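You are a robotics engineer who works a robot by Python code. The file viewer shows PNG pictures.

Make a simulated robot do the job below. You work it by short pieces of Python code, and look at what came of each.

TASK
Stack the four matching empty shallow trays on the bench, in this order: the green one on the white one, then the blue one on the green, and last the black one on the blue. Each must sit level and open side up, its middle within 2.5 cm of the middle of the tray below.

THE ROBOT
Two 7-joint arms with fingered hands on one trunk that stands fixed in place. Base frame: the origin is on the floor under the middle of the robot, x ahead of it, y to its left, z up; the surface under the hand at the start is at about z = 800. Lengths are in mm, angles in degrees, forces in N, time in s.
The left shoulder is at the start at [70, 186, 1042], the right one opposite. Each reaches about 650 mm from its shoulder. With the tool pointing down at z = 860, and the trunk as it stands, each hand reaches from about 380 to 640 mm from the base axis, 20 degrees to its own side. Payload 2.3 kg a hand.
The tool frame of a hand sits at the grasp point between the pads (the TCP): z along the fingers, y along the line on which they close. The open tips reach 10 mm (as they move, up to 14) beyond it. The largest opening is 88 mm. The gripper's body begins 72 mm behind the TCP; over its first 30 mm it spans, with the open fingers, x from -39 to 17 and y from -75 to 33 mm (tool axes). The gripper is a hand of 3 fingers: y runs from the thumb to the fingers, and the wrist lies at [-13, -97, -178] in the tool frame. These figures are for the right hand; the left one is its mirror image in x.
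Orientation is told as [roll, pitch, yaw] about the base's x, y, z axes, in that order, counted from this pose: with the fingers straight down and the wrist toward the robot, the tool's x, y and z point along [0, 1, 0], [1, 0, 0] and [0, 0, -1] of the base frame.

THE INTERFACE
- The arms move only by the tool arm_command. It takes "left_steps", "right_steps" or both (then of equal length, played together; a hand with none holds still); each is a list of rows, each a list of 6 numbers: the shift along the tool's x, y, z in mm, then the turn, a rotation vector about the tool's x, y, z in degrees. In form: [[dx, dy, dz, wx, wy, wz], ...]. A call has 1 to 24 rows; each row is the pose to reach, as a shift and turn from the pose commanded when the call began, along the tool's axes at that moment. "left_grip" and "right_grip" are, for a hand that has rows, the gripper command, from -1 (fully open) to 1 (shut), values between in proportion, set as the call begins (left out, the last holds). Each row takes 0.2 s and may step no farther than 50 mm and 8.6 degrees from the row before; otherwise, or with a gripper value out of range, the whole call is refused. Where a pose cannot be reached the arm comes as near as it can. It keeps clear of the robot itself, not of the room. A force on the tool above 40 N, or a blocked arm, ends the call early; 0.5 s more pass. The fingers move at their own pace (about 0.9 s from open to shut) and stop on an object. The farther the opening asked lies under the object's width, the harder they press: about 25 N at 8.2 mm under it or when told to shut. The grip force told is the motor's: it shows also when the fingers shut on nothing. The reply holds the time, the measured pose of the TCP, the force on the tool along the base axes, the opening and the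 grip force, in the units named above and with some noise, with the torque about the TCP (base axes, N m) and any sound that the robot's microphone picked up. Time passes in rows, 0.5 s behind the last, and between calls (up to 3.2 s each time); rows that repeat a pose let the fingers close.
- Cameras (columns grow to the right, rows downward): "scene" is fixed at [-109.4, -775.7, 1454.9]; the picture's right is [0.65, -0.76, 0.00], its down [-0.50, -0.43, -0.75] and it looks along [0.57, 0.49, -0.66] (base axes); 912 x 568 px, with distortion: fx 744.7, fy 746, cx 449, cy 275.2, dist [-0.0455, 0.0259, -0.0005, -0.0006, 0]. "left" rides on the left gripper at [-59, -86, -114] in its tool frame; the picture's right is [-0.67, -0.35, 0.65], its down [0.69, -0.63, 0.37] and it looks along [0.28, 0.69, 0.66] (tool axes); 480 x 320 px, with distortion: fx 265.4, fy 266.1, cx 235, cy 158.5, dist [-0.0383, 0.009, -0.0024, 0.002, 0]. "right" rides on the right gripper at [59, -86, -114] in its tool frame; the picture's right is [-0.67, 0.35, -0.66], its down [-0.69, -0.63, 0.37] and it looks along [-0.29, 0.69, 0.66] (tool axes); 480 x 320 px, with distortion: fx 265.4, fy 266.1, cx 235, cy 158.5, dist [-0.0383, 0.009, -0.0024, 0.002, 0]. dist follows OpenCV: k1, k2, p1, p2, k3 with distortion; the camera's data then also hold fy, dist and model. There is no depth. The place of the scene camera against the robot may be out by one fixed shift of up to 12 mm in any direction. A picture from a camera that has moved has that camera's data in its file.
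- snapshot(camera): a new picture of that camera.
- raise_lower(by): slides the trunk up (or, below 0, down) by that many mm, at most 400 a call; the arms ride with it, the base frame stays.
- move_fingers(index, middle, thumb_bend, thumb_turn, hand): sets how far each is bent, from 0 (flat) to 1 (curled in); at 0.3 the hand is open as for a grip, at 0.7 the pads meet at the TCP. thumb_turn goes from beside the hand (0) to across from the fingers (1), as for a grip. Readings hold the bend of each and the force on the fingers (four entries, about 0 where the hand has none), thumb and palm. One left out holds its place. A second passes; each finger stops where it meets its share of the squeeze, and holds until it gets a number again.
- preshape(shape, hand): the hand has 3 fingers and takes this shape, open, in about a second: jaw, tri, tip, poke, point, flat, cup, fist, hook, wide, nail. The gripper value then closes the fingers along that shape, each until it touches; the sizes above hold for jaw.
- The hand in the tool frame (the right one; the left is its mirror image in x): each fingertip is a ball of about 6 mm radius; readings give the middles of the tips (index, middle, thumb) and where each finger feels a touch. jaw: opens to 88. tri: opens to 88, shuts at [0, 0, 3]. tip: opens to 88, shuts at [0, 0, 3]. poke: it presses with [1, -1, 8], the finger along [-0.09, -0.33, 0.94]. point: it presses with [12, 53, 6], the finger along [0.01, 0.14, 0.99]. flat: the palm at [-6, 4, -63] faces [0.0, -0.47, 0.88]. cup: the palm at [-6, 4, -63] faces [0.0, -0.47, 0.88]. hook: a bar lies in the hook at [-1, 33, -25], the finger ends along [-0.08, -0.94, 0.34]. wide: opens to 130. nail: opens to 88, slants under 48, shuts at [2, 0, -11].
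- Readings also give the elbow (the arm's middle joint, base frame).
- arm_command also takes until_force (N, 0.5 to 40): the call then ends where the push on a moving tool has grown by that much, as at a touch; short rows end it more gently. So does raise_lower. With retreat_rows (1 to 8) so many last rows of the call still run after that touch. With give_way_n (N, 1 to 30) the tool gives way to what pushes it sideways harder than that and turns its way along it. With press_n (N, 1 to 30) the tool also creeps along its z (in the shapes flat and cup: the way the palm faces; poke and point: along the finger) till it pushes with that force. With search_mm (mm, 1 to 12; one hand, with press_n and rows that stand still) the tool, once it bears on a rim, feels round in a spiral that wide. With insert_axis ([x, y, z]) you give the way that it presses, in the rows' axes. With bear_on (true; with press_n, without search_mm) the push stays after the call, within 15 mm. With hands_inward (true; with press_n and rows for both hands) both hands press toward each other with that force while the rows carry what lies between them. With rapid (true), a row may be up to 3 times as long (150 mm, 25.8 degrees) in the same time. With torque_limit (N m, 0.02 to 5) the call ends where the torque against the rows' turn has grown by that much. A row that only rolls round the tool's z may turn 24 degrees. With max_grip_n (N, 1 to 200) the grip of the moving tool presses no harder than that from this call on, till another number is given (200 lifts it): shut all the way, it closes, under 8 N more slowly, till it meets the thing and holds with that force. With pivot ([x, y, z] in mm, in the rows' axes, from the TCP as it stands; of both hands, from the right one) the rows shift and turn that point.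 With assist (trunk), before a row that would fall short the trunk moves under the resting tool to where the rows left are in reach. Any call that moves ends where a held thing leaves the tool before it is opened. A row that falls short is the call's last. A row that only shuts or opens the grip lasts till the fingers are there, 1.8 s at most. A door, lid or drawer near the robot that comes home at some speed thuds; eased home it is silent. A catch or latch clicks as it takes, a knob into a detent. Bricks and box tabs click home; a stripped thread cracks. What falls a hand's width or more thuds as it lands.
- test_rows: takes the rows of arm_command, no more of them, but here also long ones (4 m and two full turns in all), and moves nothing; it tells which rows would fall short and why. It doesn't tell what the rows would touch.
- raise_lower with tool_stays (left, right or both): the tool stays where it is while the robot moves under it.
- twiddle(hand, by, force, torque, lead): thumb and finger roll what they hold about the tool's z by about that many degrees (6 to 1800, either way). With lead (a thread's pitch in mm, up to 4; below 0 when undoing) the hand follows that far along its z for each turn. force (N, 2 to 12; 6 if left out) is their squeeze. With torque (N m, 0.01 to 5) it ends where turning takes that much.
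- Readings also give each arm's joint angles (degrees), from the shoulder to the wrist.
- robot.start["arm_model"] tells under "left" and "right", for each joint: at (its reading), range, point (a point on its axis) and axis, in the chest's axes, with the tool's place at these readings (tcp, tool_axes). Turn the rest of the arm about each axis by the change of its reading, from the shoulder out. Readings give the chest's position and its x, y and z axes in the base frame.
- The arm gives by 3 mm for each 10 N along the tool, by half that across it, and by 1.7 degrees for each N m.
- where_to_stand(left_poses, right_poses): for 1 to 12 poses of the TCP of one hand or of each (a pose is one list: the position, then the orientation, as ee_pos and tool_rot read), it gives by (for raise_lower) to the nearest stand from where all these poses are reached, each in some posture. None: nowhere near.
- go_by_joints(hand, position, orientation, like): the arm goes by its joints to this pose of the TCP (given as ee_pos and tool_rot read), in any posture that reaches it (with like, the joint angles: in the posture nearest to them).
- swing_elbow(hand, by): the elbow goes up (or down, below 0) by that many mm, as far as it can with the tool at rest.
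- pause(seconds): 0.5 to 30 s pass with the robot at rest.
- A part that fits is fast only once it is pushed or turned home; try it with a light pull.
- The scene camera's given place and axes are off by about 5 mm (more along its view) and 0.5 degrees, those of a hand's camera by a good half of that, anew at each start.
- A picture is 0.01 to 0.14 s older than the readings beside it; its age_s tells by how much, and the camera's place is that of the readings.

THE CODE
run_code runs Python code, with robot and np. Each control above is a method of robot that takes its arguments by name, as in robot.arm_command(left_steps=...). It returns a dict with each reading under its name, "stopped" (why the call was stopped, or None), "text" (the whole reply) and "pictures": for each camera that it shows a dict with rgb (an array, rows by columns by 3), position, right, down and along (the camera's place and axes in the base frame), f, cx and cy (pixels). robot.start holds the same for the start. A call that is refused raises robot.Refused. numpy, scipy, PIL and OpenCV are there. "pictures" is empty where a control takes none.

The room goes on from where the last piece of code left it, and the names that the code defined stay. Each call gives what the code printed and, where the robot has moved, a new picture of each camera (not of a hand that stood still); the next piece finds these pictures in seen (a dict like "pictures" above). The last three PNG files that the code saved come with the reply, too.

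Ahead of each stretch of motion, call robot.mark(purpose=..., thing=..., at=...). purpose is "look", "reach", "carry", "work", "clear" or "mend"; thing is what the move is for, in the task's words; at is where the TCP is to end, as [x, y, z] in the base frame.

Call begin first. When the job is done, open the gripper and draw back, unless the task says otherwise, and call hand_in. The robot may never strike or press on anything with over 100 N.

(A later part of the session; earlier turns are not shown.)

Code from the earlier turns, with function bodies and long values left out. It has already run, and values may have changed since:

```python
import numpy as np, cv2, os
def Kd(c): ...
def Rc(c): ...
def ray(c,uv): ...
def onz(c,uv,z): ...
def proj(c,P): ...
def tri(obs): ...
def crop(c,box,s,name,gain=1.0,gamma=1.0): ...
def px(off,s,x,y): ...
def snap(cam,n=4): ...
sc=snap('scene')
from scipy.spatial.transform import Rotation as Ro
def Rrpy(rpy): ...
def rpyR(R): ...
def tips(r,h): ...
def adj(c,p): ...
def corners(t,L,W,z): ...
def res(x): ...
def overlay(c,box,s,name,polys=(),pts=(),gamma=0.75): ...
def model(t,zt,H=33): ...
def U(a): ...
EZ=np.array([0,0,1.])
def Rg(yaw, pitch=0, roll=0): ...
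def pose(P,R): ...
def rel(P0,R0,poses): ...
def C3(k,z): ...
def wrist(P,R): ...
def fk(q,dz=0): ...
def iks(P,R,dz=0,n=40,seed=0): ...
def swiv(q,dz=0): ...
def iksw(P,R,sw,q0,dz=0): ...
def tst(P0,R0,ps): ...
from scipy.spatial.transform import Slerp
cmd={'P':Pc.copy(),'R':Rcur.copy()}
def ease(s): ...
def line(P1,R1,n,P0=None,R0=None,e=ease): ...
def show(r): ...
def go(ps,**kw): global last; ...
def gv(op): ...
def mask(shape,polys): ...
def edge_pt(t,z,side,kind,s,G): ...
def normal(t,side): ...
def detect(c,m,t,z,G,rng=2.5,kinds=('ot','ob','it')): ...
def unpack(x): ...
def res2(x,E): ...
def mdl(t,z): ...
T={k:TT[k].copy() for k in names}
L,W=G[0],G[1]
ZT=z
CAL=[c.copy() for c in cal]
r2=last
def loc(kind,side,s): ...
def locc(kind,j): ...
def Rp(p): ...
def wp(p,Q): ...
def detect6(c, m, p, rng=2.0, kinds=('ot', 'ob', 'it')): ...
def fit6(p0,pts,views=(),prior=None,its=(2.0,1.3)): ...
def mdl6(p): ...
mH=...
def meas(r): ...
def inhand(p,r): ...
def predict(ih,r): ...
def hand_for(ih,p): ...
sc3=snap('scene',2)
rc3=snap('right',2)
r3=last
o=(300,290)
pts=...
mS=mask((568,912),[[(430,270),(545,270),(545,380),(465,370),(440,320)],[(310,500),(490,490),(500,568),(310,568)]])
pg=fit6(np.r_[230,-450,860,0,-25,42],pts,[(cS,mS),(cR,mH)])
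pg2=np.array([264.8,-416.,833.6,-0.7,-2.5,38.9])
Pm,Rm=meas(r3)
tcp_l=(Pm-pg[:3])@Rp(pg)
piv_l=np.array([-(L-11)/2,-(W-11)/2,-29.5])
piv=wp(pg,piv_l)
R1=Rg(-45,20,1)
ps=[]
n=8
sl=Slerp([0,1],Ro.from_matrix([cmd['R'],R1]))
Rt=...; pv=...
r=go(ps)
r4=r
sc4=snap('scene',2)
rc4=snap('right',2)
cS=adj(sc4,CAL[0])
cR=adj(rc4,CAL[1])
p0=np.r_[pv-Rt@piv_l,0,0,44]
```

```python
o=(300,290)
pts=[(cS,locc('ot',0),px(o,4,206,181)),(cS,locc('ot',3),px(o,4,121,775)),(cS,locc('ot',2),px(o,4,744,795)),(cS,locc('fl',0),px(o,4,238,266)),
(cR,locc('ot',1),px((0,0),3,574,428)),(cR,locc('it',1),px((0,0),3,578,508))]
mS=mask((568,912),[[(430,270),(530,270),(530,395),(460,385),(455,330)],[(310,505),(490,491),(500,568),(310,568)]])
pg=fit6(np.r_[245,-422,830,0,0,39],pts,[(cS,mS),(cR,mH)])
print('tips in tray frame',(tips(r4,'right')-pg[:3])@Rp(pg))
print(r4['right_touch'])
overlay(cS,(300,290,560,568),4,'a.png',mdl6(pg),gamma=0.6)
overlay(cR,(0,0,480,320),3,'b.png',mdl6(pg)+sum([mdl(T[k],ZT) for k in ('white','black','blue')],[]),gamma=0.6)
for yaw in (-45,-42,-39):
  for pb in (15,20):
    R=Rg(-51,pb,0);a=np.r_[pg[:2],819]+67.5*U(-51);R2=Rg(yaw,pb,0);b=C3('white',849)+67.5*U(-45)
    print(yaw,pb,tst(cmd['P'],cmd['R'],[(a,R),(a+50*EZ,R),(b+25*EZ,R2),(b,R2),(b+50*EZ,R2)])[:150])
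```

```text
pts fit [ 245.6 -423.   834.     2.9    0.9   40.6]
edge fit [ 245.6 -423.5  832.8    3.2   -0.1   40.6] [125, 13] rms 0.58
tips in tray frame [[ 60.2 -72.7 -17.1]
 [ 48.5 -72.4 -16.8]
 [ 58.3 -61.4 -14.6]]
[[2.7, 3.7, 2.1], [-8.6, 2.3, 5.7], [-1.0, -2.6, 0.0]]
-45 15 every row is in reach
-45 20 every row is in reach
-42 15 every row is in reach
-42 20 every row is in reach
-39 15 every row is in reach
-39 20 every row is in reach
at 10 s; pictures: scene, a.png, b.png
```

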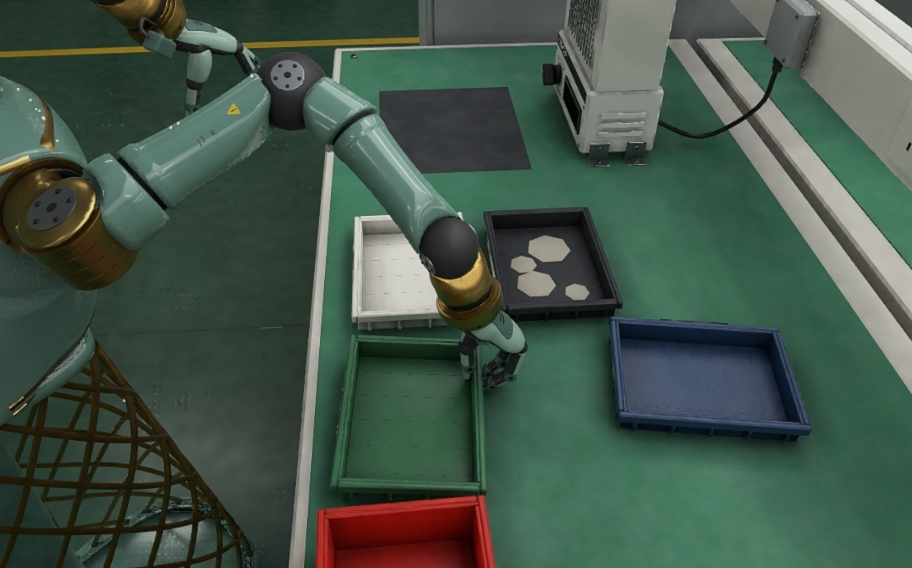

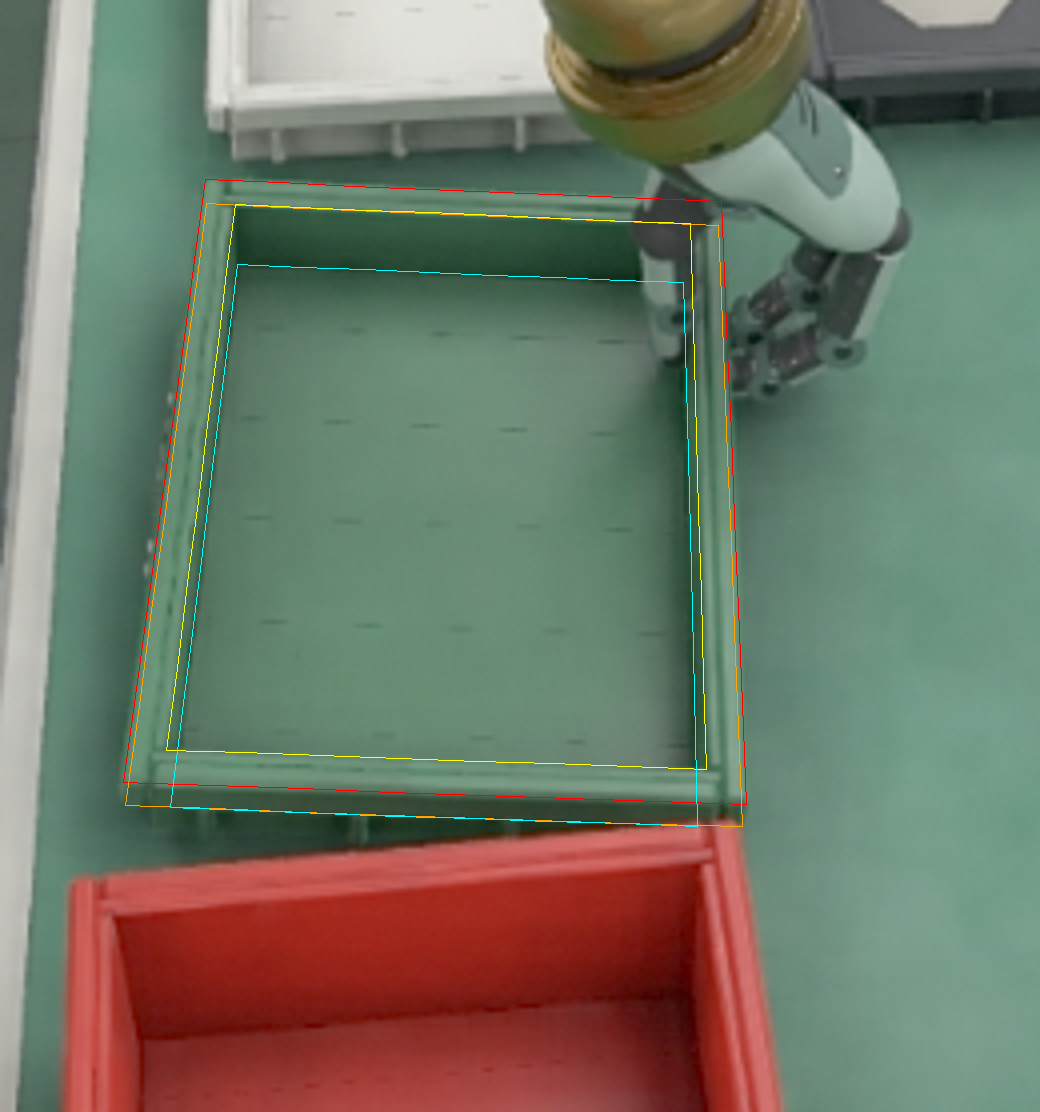

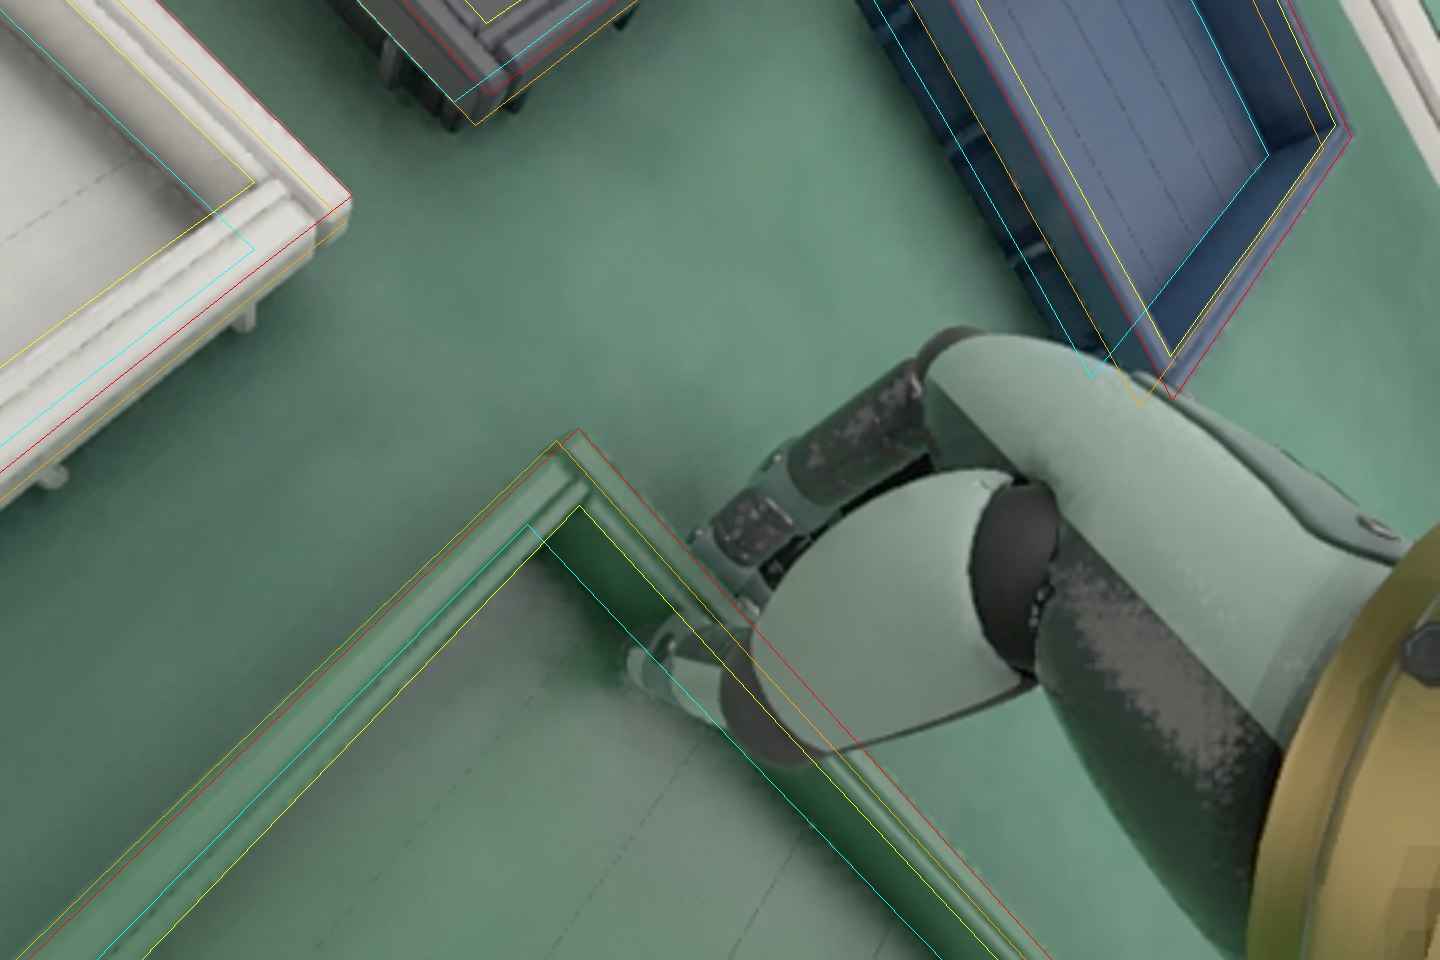

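```python
R1=Rg(-45,17.5,0)
Pa=cmd['P']+[0,0,3.2]
Pb=Pa-56.5*U(40.6)
ps=line(Pa,cmd['R'],2)+line(Pb,R1,5,P0=Pa)
robot.mark(purpose='mend',thing='green tray',at=Pb.tolist())
r=go(ps,right_grip=gv(26))
if not r['stopped'] and np.linalg.norm(r['right_wrist_force'])<4:
    r=go([(Pb,R1)],right_grip=1)
r5=r;print(r5.get('right_touch'))
sc5=snap('scene',2);rc5=snap('right',2)
cS=adj(sc5,CAL[0]);cR=adj(rc5,CAL[1])
mS=mask((568,912),[[(425,290),(535,290),(535,440),(455,430),(440,350)],[(310,505),(490,491),(500,568),(310,568)]])
pg=fit6(np.r_[pg[:2],830,0,0,40.6],[],[(cS,mS),(cR,mH)],its=(4,3,2,1.3))
print('tips in tray frame',(tips(r5,'right')-pg[:3])@Rp(pg))
overlay(cS,(300,290,560,568),4,'a.png',mdl6(pg),gamma=0.6)
overlay(cR,(0,0,480,320),3,'b.png',mdl6(pg),gamma=0.6)
```

```text
stopped: None t 12.0
  ee_pos [289.2, -472.5, 816.8]
  tool_rot [0.2, 17.6, -44.8]
  wrist_force [-0.1, -0.2, 0.0]
  torque [-0.01, 0.02, 0.0]
  finger_gap 26.1
  gripper_force 0.0
  bend [0.58, 0.59, 0.57, 1.0]
  finger forces [0.0, 0.0, 0.0, 0.1, 0.1, 0.0]
  fingertips [[5.2, 17.6, 4.0], [-10.0, 18.6, 3.8], [-1.0, -19.6, 2.0]]
  joint angles [114.5, 15.7, -65.7, 98.8, -90.1, 49.4, 108.8]
  elbow [270.0, -265.9, 1122.1]
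  chest [4.1, -3.8, 1042.9]  tips [[303.9, -479.8, 807.7], [293.9, -491.3, 807.5], [274.8, -459.6, 820.8]]
   ["right joints allow a turn about the tool's z of: [40.0, -80.0]"]
  cmd [ 292.1 -473.4  816.5] [ -0.   17.5 -45. ]
stopped: None t 14.1
  ee_pos [290.5, -473.0, 818.2]
  tool_rot [0.0, 17.4, -44.8]
  wrist_force [-0.5, 1.4, 1.0]
  torque [-0.09, -0.04, 0.03]
  finger_gap 0.6
  gripper_force 25.4
  bend [0.71, 0.71, 0.68, 1.0]
  finger forces [15.3, 11.0, 0.0, 0.0, 24.7, 0.1]
  fingertips [[4.7, 3.0, 3.4], [-6.6, 3.8, 2.4], [1.0, -8.4, 1.7]]
  joint angles [114.5, 15.6, -65.7, 98.8, -90.1, 49.3, 108.9]
  elbow [270.0, -265.9, 1122.1]
  chest [4.2, -4.0, 1042.9]  tips [[295.1, -471.0, 814.1], [287.9, -479.7, 814.8], [285.2, -466.3, 819.1]]
   ["right joints allow a turn about the tool's z of: [40.0, -80.0]"]
  cmd [ 292.1 -473.4  816.5] [ -0.   17.5 -45. ]
[[4.6, 2.0, 0.2], [-2.9, 0.2, 6.5], [0.8, -4.4, -0.3]]
edge fit [ 244.5 -424.   832.6   -1.9    1.    41.7] [81, 17] rms 0.53
tips in tray frame [[  6.9 -68.1 -20.7]
 [ -4.4 -69.9 -20.3]
 [  2.5 -58.2 -15.4]]
at 14 s; pictures: scene, right, a.png, b.png
```

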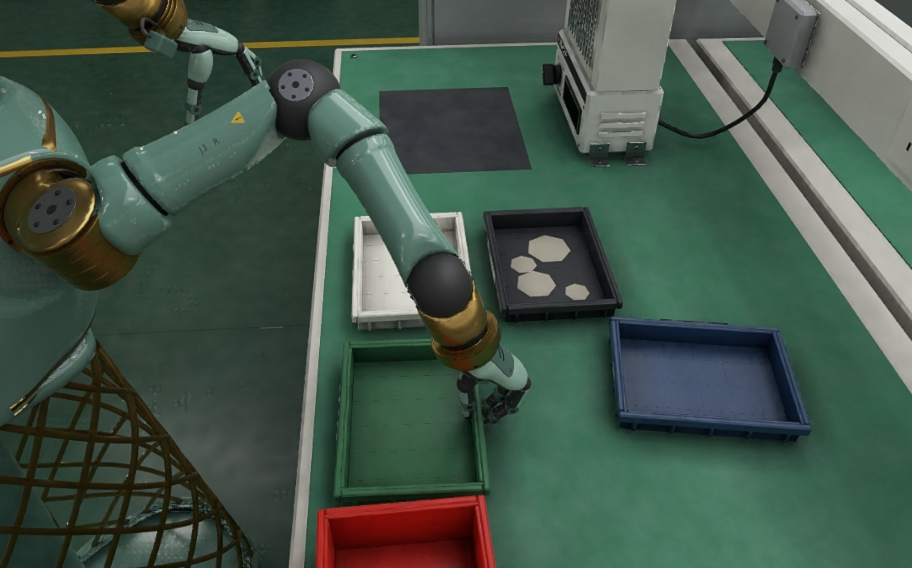

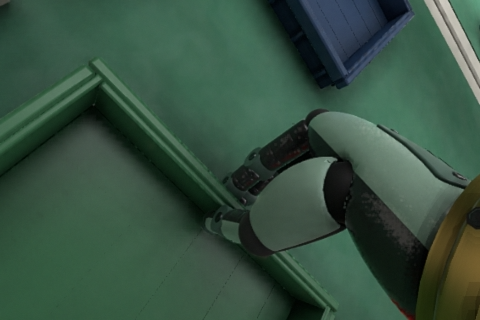

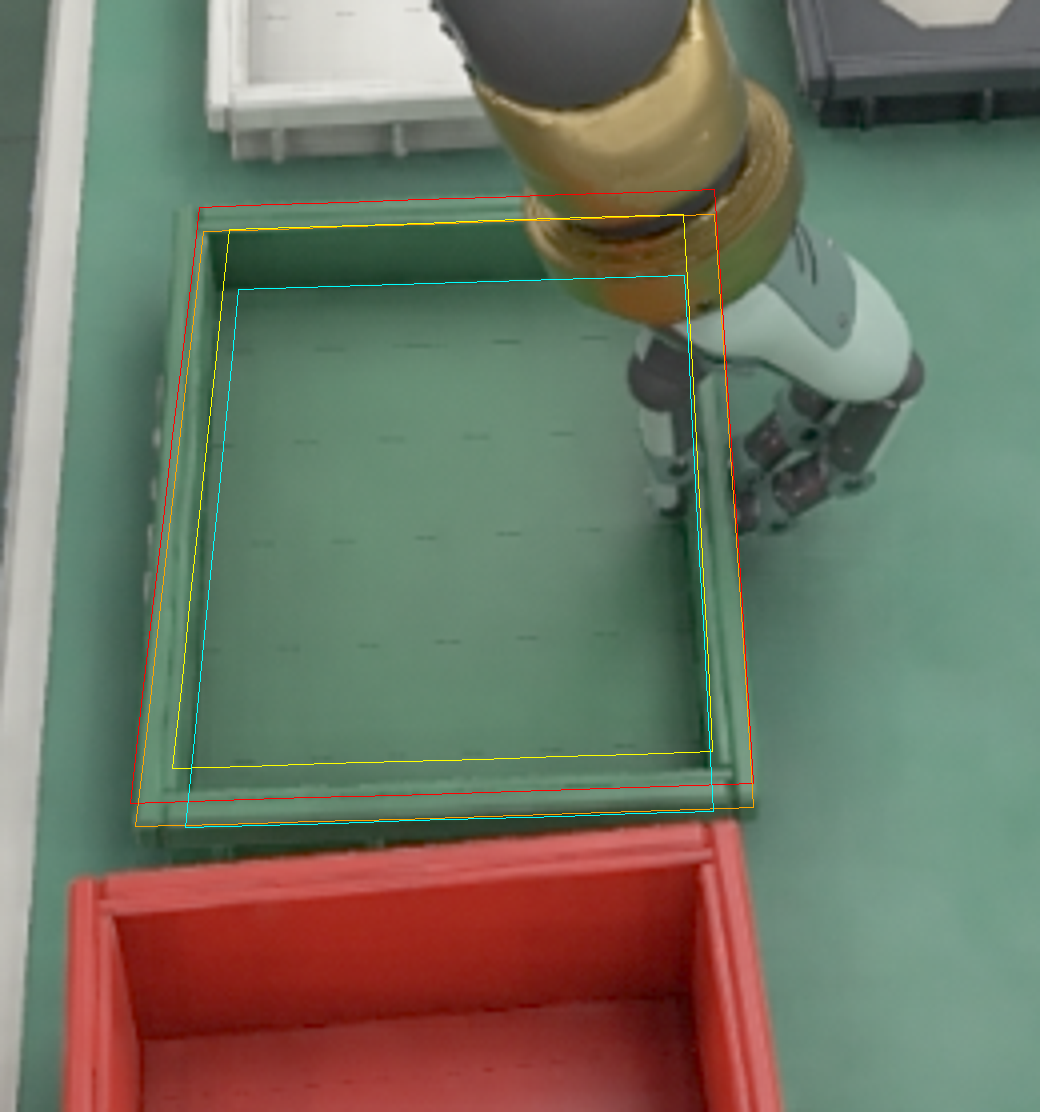

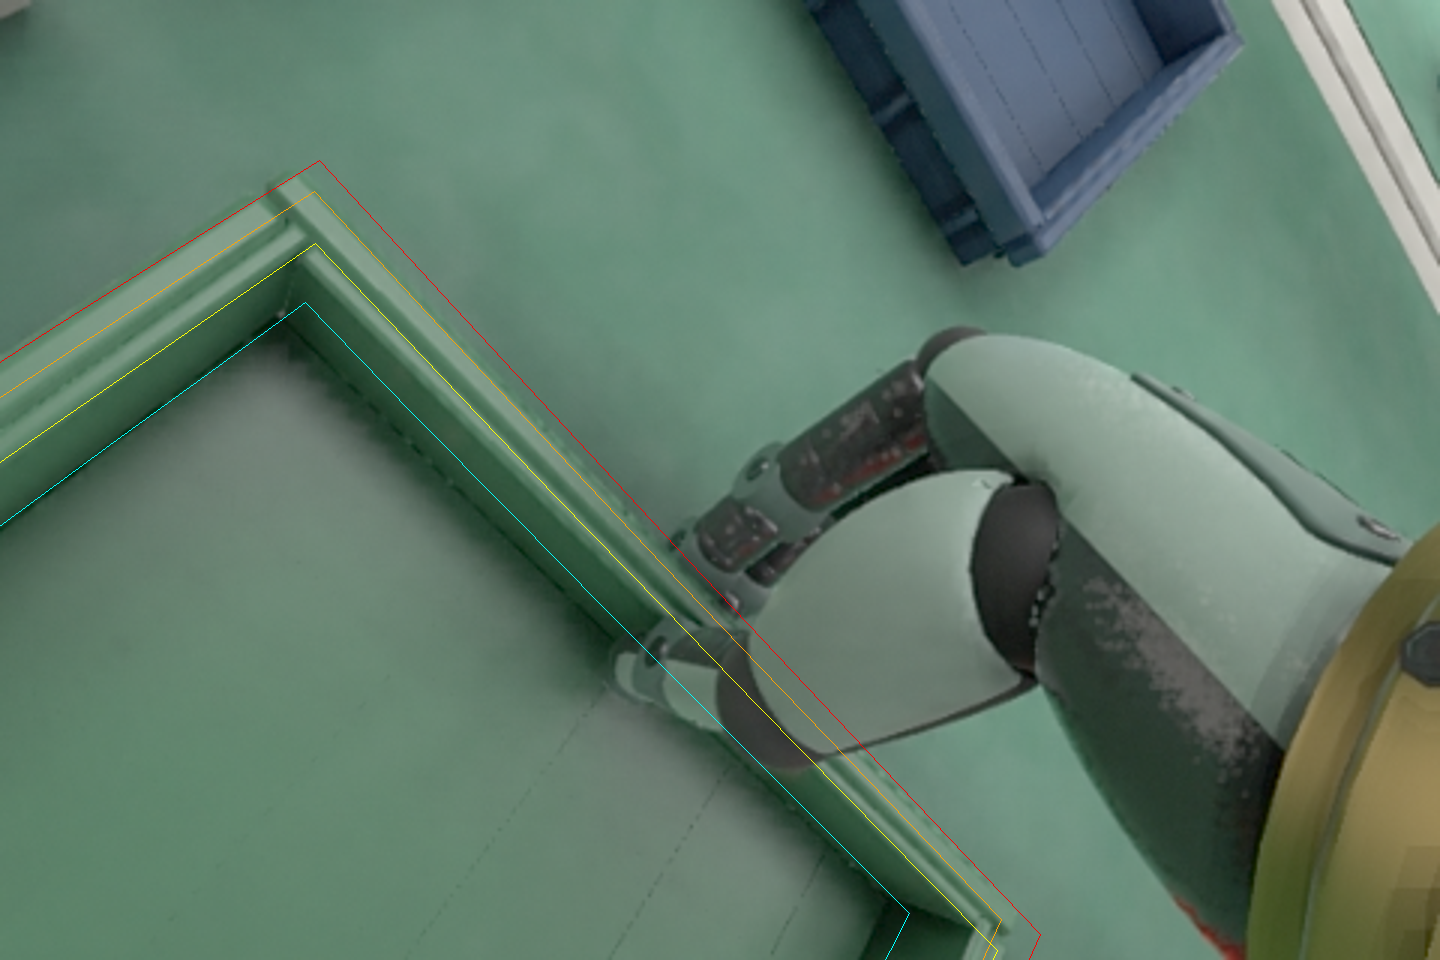

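```python
o=(300,290)
pts=[(cS,locc('ot',0),px(o,4,178,207)),(cS,locc('ot',3),px(o,4,135,815)),(cS,locc('ot',2),px(o,4,756,798)),(cS,locc('fl',0),px(o,4,212,291)),
(cR,locc('ot',1),px((0,0),3,296,170)),(cR,locc('it',1),px((0,0),3,294,255)),(cR,locc('fl',1),px((0,0),3,283,315)),(cR,locc('ot',2),px((0,0),3,1018,930)),(cR,locc('fl',2),px((0,0),3,893,920))]
pg=fit6(np.r_[pg[:2],830,0,0,43],pts,[(cS,mS),(cR,mH)],its=(1.5,1.2))
print('tips in tray frame',(tips(r5,'right')-pg[:3])@Rp(pg))
ih=inhand(pg,r5)
P1=cmd['P']+[0,0,25]+6*U(45)
robot.mark(purpose='carry',thing='green tray',at=P1.tolist())
r=go(line(P1,cmd['R'],5));r6=r;print(r.get('right_touch'))
sc6=snap('scene',2);rc6=snap('right',2)
cS=adj(sc6,CAL[0]);cR=adj(rc6,CAL[1])
p0=predict(ih,r6);print(p0)
overlay(cS,(300,270,560,548),4,'a.png',mdl6(p0),gamma=0.6)
overlay(cR,(0,0,480,320),3,'b.png',mdl6(p0),gamma=0.6)
```

```text
pts fit [ 241.4 -423.2  832.9   -0.6   -0.9   42.9]
edge fit [ 242.1 -423.3  831.9   -0.9   -0.5   43.1] [65, 17] rms 0.69
tips in tray frame [[  6.  -70.7 -19. ]
 [ -5.2 -72.2 -18.2]
 [  2.  -60.6 -13.8]]
stopped: None t 15.4
  ee_pos [296.2, -469.5, 841.2]
  tool_rot [0.1, 17.4, -44.8]
  wrist_force [0.9, -0.3, -1.3]
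  torque [-0.07, -0.08, 0.0]
  finger_gap 0.1
  gripper_force 24.8
  bend [0.71, 0.71, 0.68, 1.0]
  finger forces [16.2, 10.5, 0.0, 0.0, 24.5, 0.1]
  fingertips [[4.7, 3.0, 3.4], [-5.4, 3.4, 3.4], [1.0, -8.4, 1.7]]
  joint angles [117.1, 12.6, -68.9, 99.4, -94.1, 51.9, 112.9]
  elbow [271.0, -254.8, 1135.0]
  chest [4.3, -4.0, 1042.9]  tips [[300.8, -467.5, 837.1], [294.0, -474.9, 836.9], [290.9, -462.8, 842.1]]
   ["right joints allow a turn about the tool's z of: [40.0, -80.0]"]
  cmd [ 296.3 -469.1  841.5] [ -0.   17.5 -45. ]
[[4.7, 2.4, 0.7], [-3.4, 1.2, 7.0], [1.0, -5.5, 1.0]]
[ 247.8 -419.8  854.9   -0.9   -0.6   43. ]
at 15 s; pictures: scene, right, a.png, b.png
```

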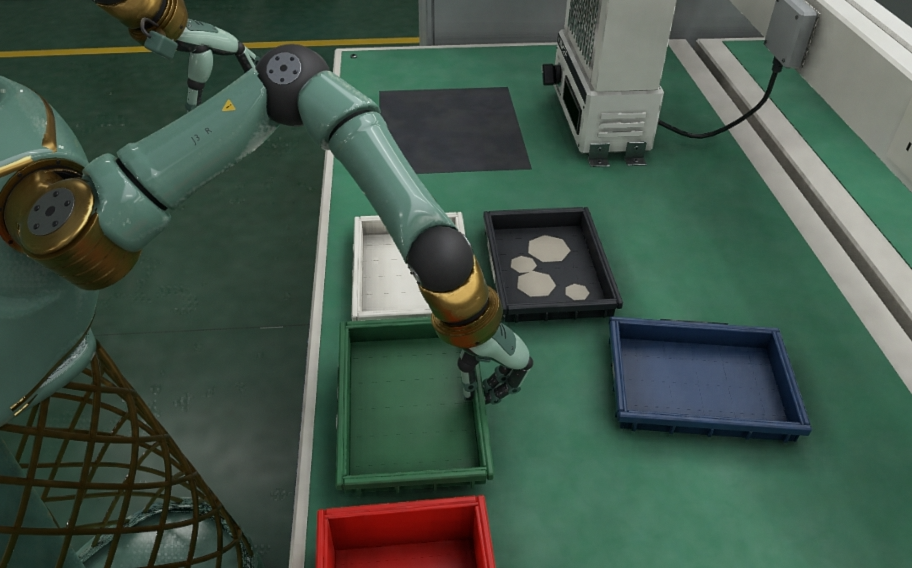

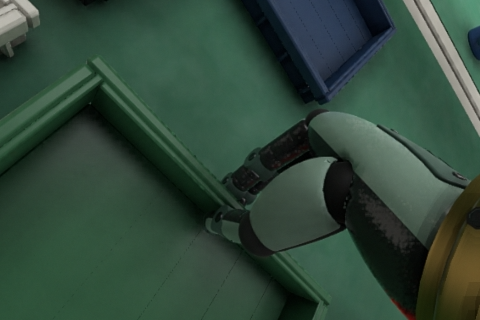

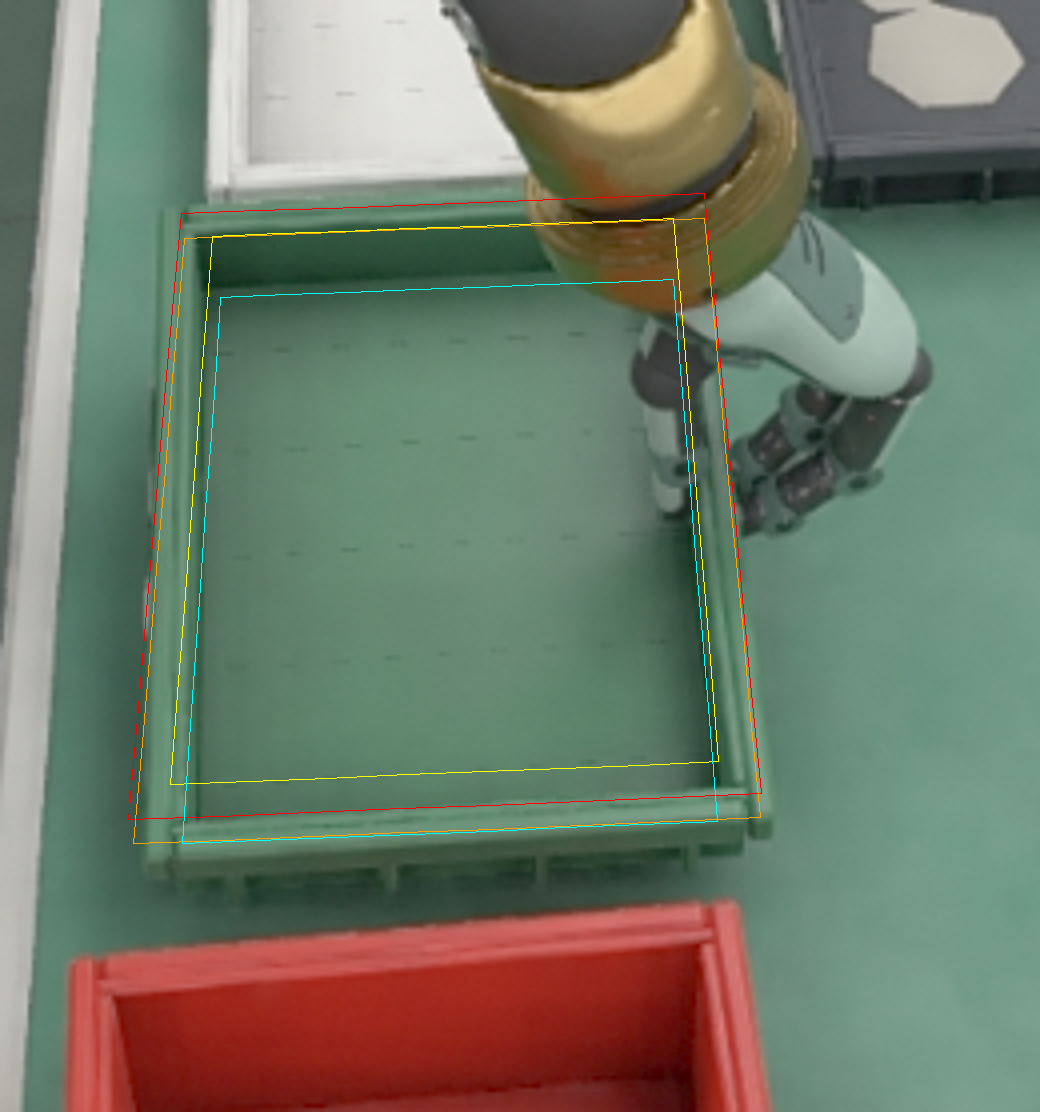

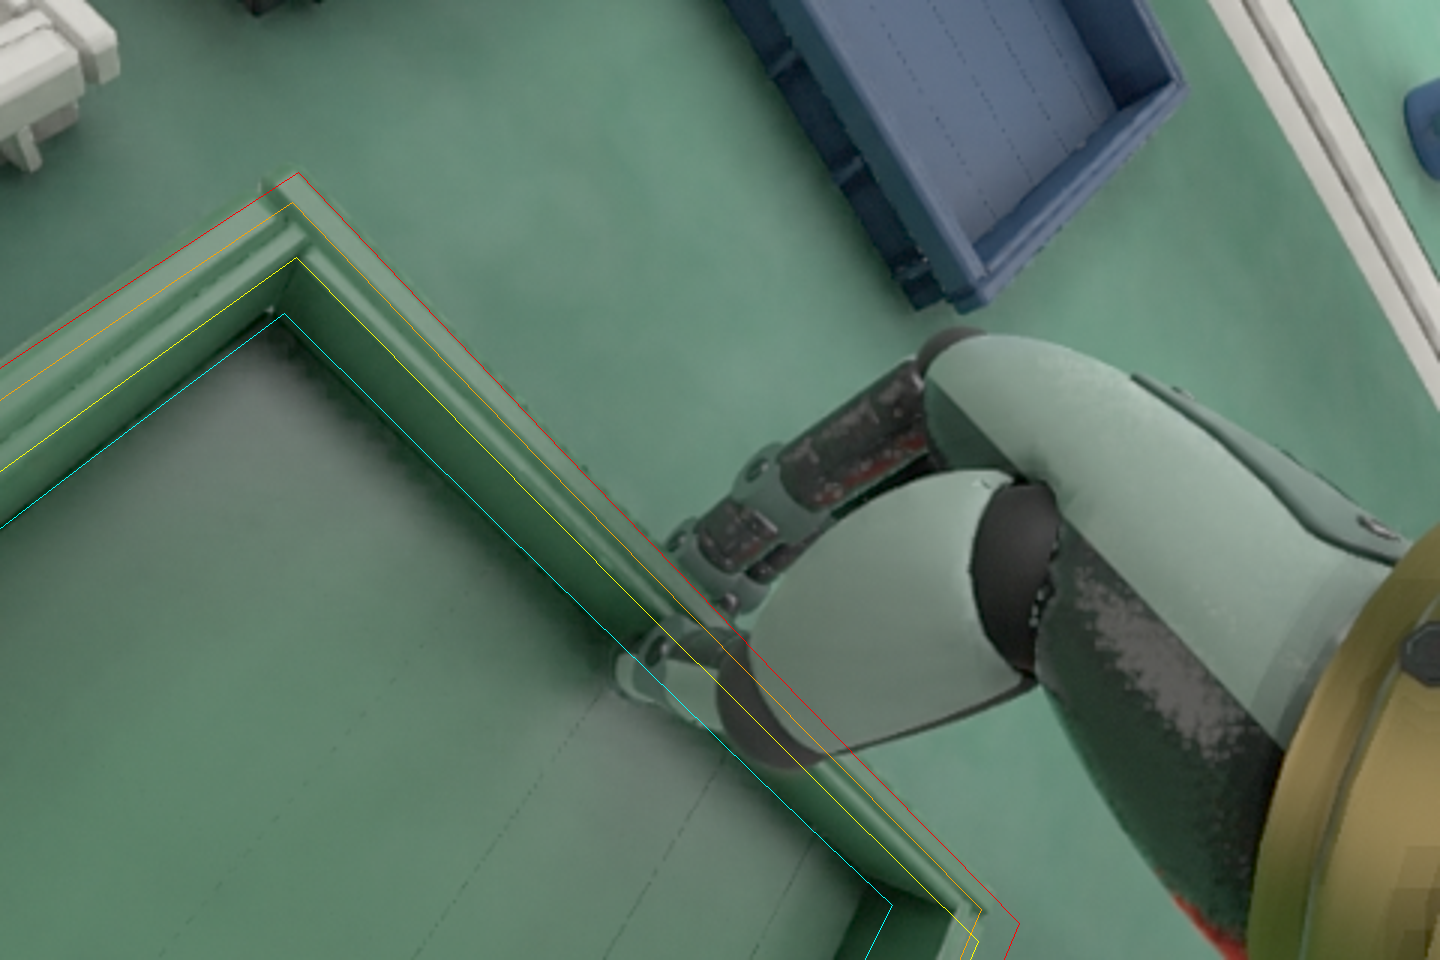

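```python
o=(300,270)
pts=[(cS,locc('ot',0),px(o,4,161,209)),(cS,locc('ot',3),px(o,4,143,848)),(cS,locc('ot',2),px(o,4,772,816)),(cS,locc('fl',0),px(o,4,200,288)),
(cR,locc('ot',1),px((0,0),3,286,167)),(cR,locc('it',1),px((0,0),3,288,255)),(cR,locc('fl',1),px((0,0),3,272,314)),(cR,locc('ot',2),px((0,0),3,997,908)),(cR,locc('fl',2),px((0,0),3,878,888))]
mS=mask((568,912),[[(425,270),(535,270),(535,420),(455,410),(440,330)],[(310,505),(490,491),(500,568),(310,568)]])
pg=fit6(p0,pts,[(cS,mS),(cR,mH)],its=(1.5,1.2))
print('tips in tray frame',(tips(r6,'right')-pg[:3])@Rp(pg))
print('bottom',wp(pg,corners([0,0,0],L-11,W-11,-29.5)))
overlay(cS,(300,270,560,548),4,'a.png',mdl6(pg),gamma=0.6)
overlay(cR,(0,0,480,320),3,'b.png',mdl6(pg),gamma=0.6)
ih=inhand(pg,r6)
Pt,Rt=hand_for(ih,np.r_[T['white'][:2],ZT+30+25,0,0,T['white'][2]]);print(Pt,rpyR(Rt))
print(tst(cmd['P'],cmd['R'],[(cmd['P']+40*EZ,cmd['R']),(Pt,Rt),(Pt-25*EZ,Rt)]))
```

```text
pts fit [ 245.2 -421.5  855.9   -0.4   -4.6   44.8]
edge fit [ 245.6 -421.7  855.7   -0.3   -4.3   44.8] [80, 14] rms 0.59
tips in tray frame [[  5.4 -71.3 -19.4]
 [ -4.7 -71.7 -18.8]
 [  2.  -61.  -14.1]]
bottom [[ 265.1 -306.1  833. ]
 [ 361.5 -403.1  833.6]
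 [ 229.6 -534.3  819.6]
 [ 133.2 -437.3  818.9]]
[ 471.2 -307.3  869.5] [ -4.4  17.6 -45.8]
right hand would fall short: row 2, 3 (row 2: joint 7 at its end (1 is at the shoulder); short by 6.0 mm and 0.0 degrees; another posture of the arm reaches the last pose; with assist the robot looks for a place from which the rows are in reach)
at 15 s; pictures: scene, a.png, b.png
```

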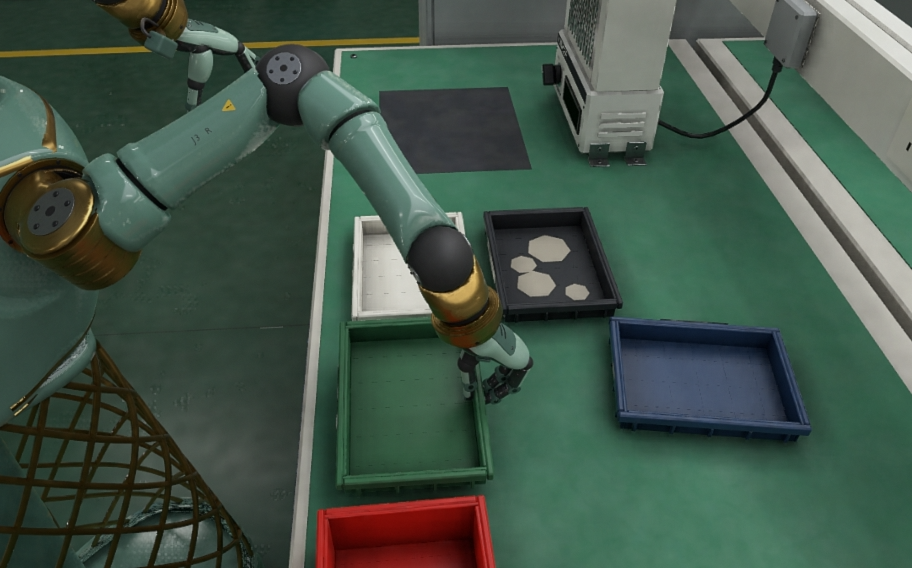

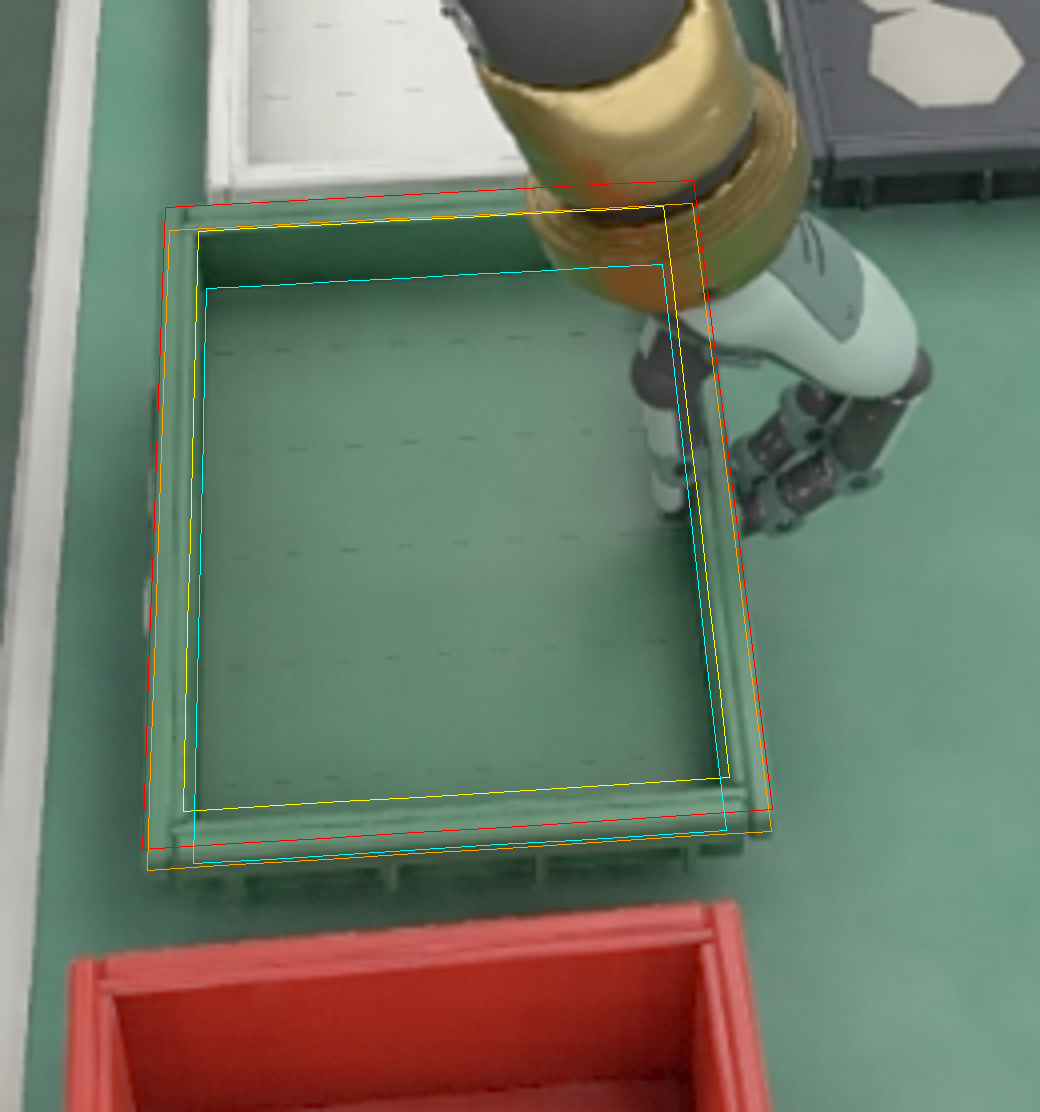

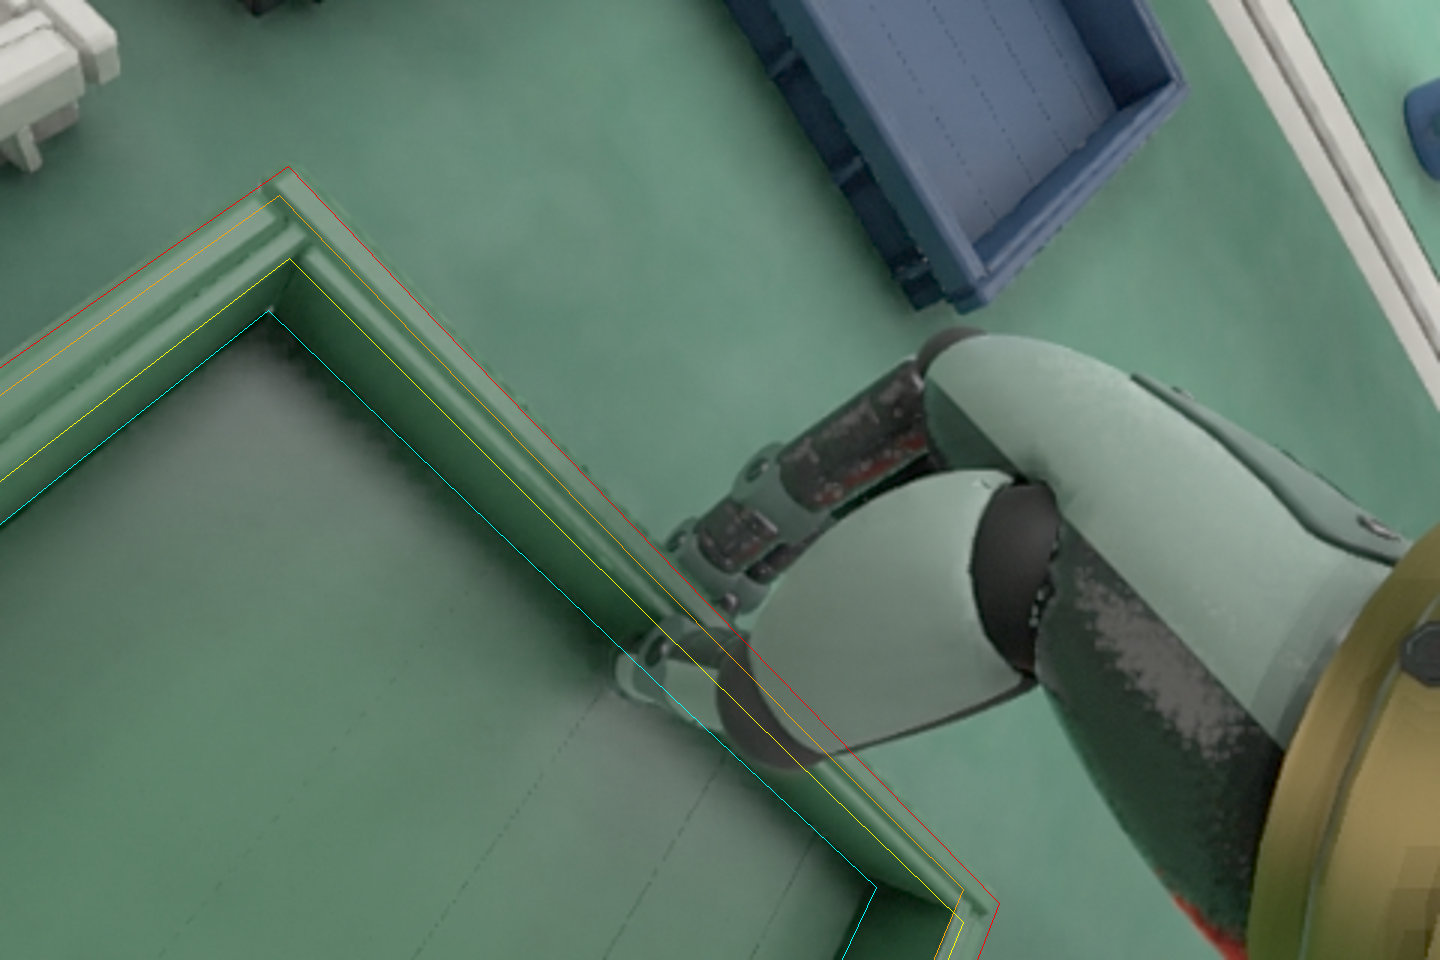

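```python
def bez(ctrl,R0,R1,n,rs=(0,1)):
    ctrl=np.array(ctrl,float);t=np.linspace(0,1,400);pts=np.repeat(ctrl[:,None,:],400,1)
    while len(pts)>1: pts=pts[:-1]*(1-t)[None,:,None]+pts[1:]*t[None,:,None]
    pts=pts[0];d=np.r_[0,np.cumsum(np.linalg.norm(np.diff(pts,axis=0),axis=1))];d/=d[-1]
    sl=Slerp([0,1],Ro.from_matrix([R0,R1]));out=[]
    for s in np.arange(1,n+1)/n:
        e=min(ease(s),1);u=float(np.clip((e-rs[0])/(rs[1]-rs[0]),0,1))
        out.append((np.array([np.interp(e,d,pts[:,i]) for i in range(3)]),sl(u).as_matrix()))
    return out
def steps(ps):
    a=[(cmd['P'],cmd['R'])]+list(ps)
    return np.array([[np.linalg.norm(b[0]-a_[0]),np.degrees(Ro.from_matrix(a_[1].T@b[1]).magnitude())] for a_,b in zip(a,a[1:])]).max(0)
for tilt in (0,-1.5,-3,-4.3):
    Pt,Rt=hand_for(ih,np.r_[T['white'][:2],ZT+30+25,0,tilt,T['white'][2]])
    ps=bez([cmd['P'],cmd['P']+[5,5,75],Pt+[-40,-40,25],Pt],cmd['R'],Rt,12)
    print(tilt,rpyR(Rt),steps(ps),tst(cmd['P'],cmd['R'],ps+[(Pt-26*EZ,Rt),(Pt+25*EZ,Rt)])[:200])
print(np.array([p for p,_ in ps]))
```

```text
0 [ -4.4  17.6 -45.8] [31.1  0.5] right hand would fall short: row 13 (row 13: joint 7 at its end (1 is at the shoulder); short by 17.0 mm and 1.0 degrees; another posture of the arm reaches the last pose; with assist the robot looks 
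-1.5 [ -2.9  17.7 -45.4] [31.2  0.3] every row is in reach
-3 [ -1.3  17.7 -44.9] [31.2  0.2] every row is in reach
-4.3 [  0.1  17.7 -44.5] [31.3  0.1] every row is in reach
[[ 297.5 -467.9  850.2]
 [ 302.8 -463.1  863.9]
 [ 314.8 -452.1  877.4]
 [ 332.8 -435.8  886.9]
 [ 354.3 -416.2  891.8]
 [ 377.3 -395.2  893.1]
 [ 400.3 -374.1  891.5]
 [ 421.8 -354.2  887.8]
 [ 440.6 -336.7  883. ]
 [ 455.6 -322.5  877.7]
 [ 466.2 -312.3  872.9]
 [ 472.  -306.5  869.6]]
at 15 s; pictures: scene
```

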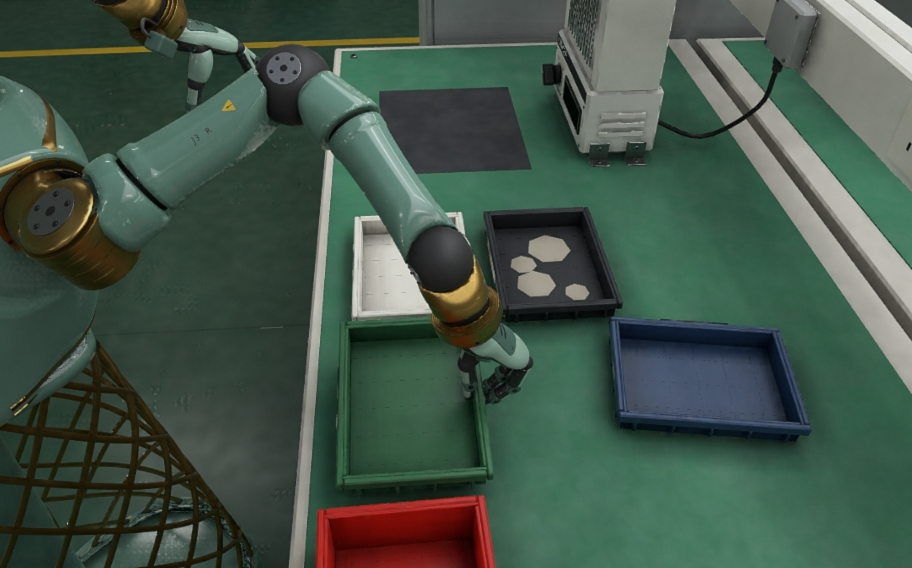

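```python
Pt,Rt=hand_for(ih,np.r_[T['white'][:2],ZT+30+27,0,-3.5,T['white'][2]])
ps=bez([cmd['P'],cmd['P']+[5,5,75],Pt+[-40,-40,25],Pt],cmd['R'],Rt,12)
robot.mark(purpose='carry',thing='green tray',at=Pt.tolist())
r=go(ps);r7=r
sc7=snap('scene',2);rc7=snap('right',2);lc7=snap('left',2)
cS=adj(sc7,CAL[0]);cR=adj(rc7,CAL[1]);cL=adj(lc7,CAL[2])
p0=predict(ih,r7);print(p0)
wm=mdl(T['white'],ZT)
overlay(cS,(320,150,520,345),5,'a.png',mdl6(p0)+[(wm[0][0],'magenta')],gamma=0.6)
overlay(cR,(0,0,480,320),3,'b.png',mdl6(p0)+[(wm[0][0],'magenta')],gamma=0.6)
overlay(cL,(300,0,480,180),6,'c.png',mdl6(p0)+[(wm[0][0],'magenta')],gamma=0.6)
```

```text
stopped: None t 18.3
  ee_pos [470.6, -304.5, 872.9]
  tool_rot [-0.8, 17.8, -44.8]
  wrist_force [-0.3, -0.4, -1.2]
  torque [-0.04, -0.07, -0.01]
  finger_gap 0.0
  gripper_force 24.3
  bend [0.71, 0.71, 0.68, 1.0]
  finger forces [17.9, 6.5, 0.1, 0.0, 23.3, 0.0]
  fingertips [[5.5, 4.0, 2.4], [-9.9, 4.4, 2.3], [2.1, -7.9, 1.0]]
  joint angles [106.6, -19.4, -70.7, 75.9, -106.3, 61.8, 171.2]
  elbow [282.4, -129.2, 1098.6]
  chest [5.3, -1.5, 1040.5]  tips [[476.6, -302.8, 869.3], [466.1, -314.0, 869.5], [466.5, -297.5, 874.3]]
   ["right joints allow a turn about the tool's z of: [0.0, -80.0]"]
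  cmd [ 471.9 -306.6  871.6] [ -0.8  17.7 -44.7]
[ 420.1 -256.8  887.9    0.1   -3.5   45.1]
at 18 s; pictures: scene, right, a.png, b.png, c.png
```

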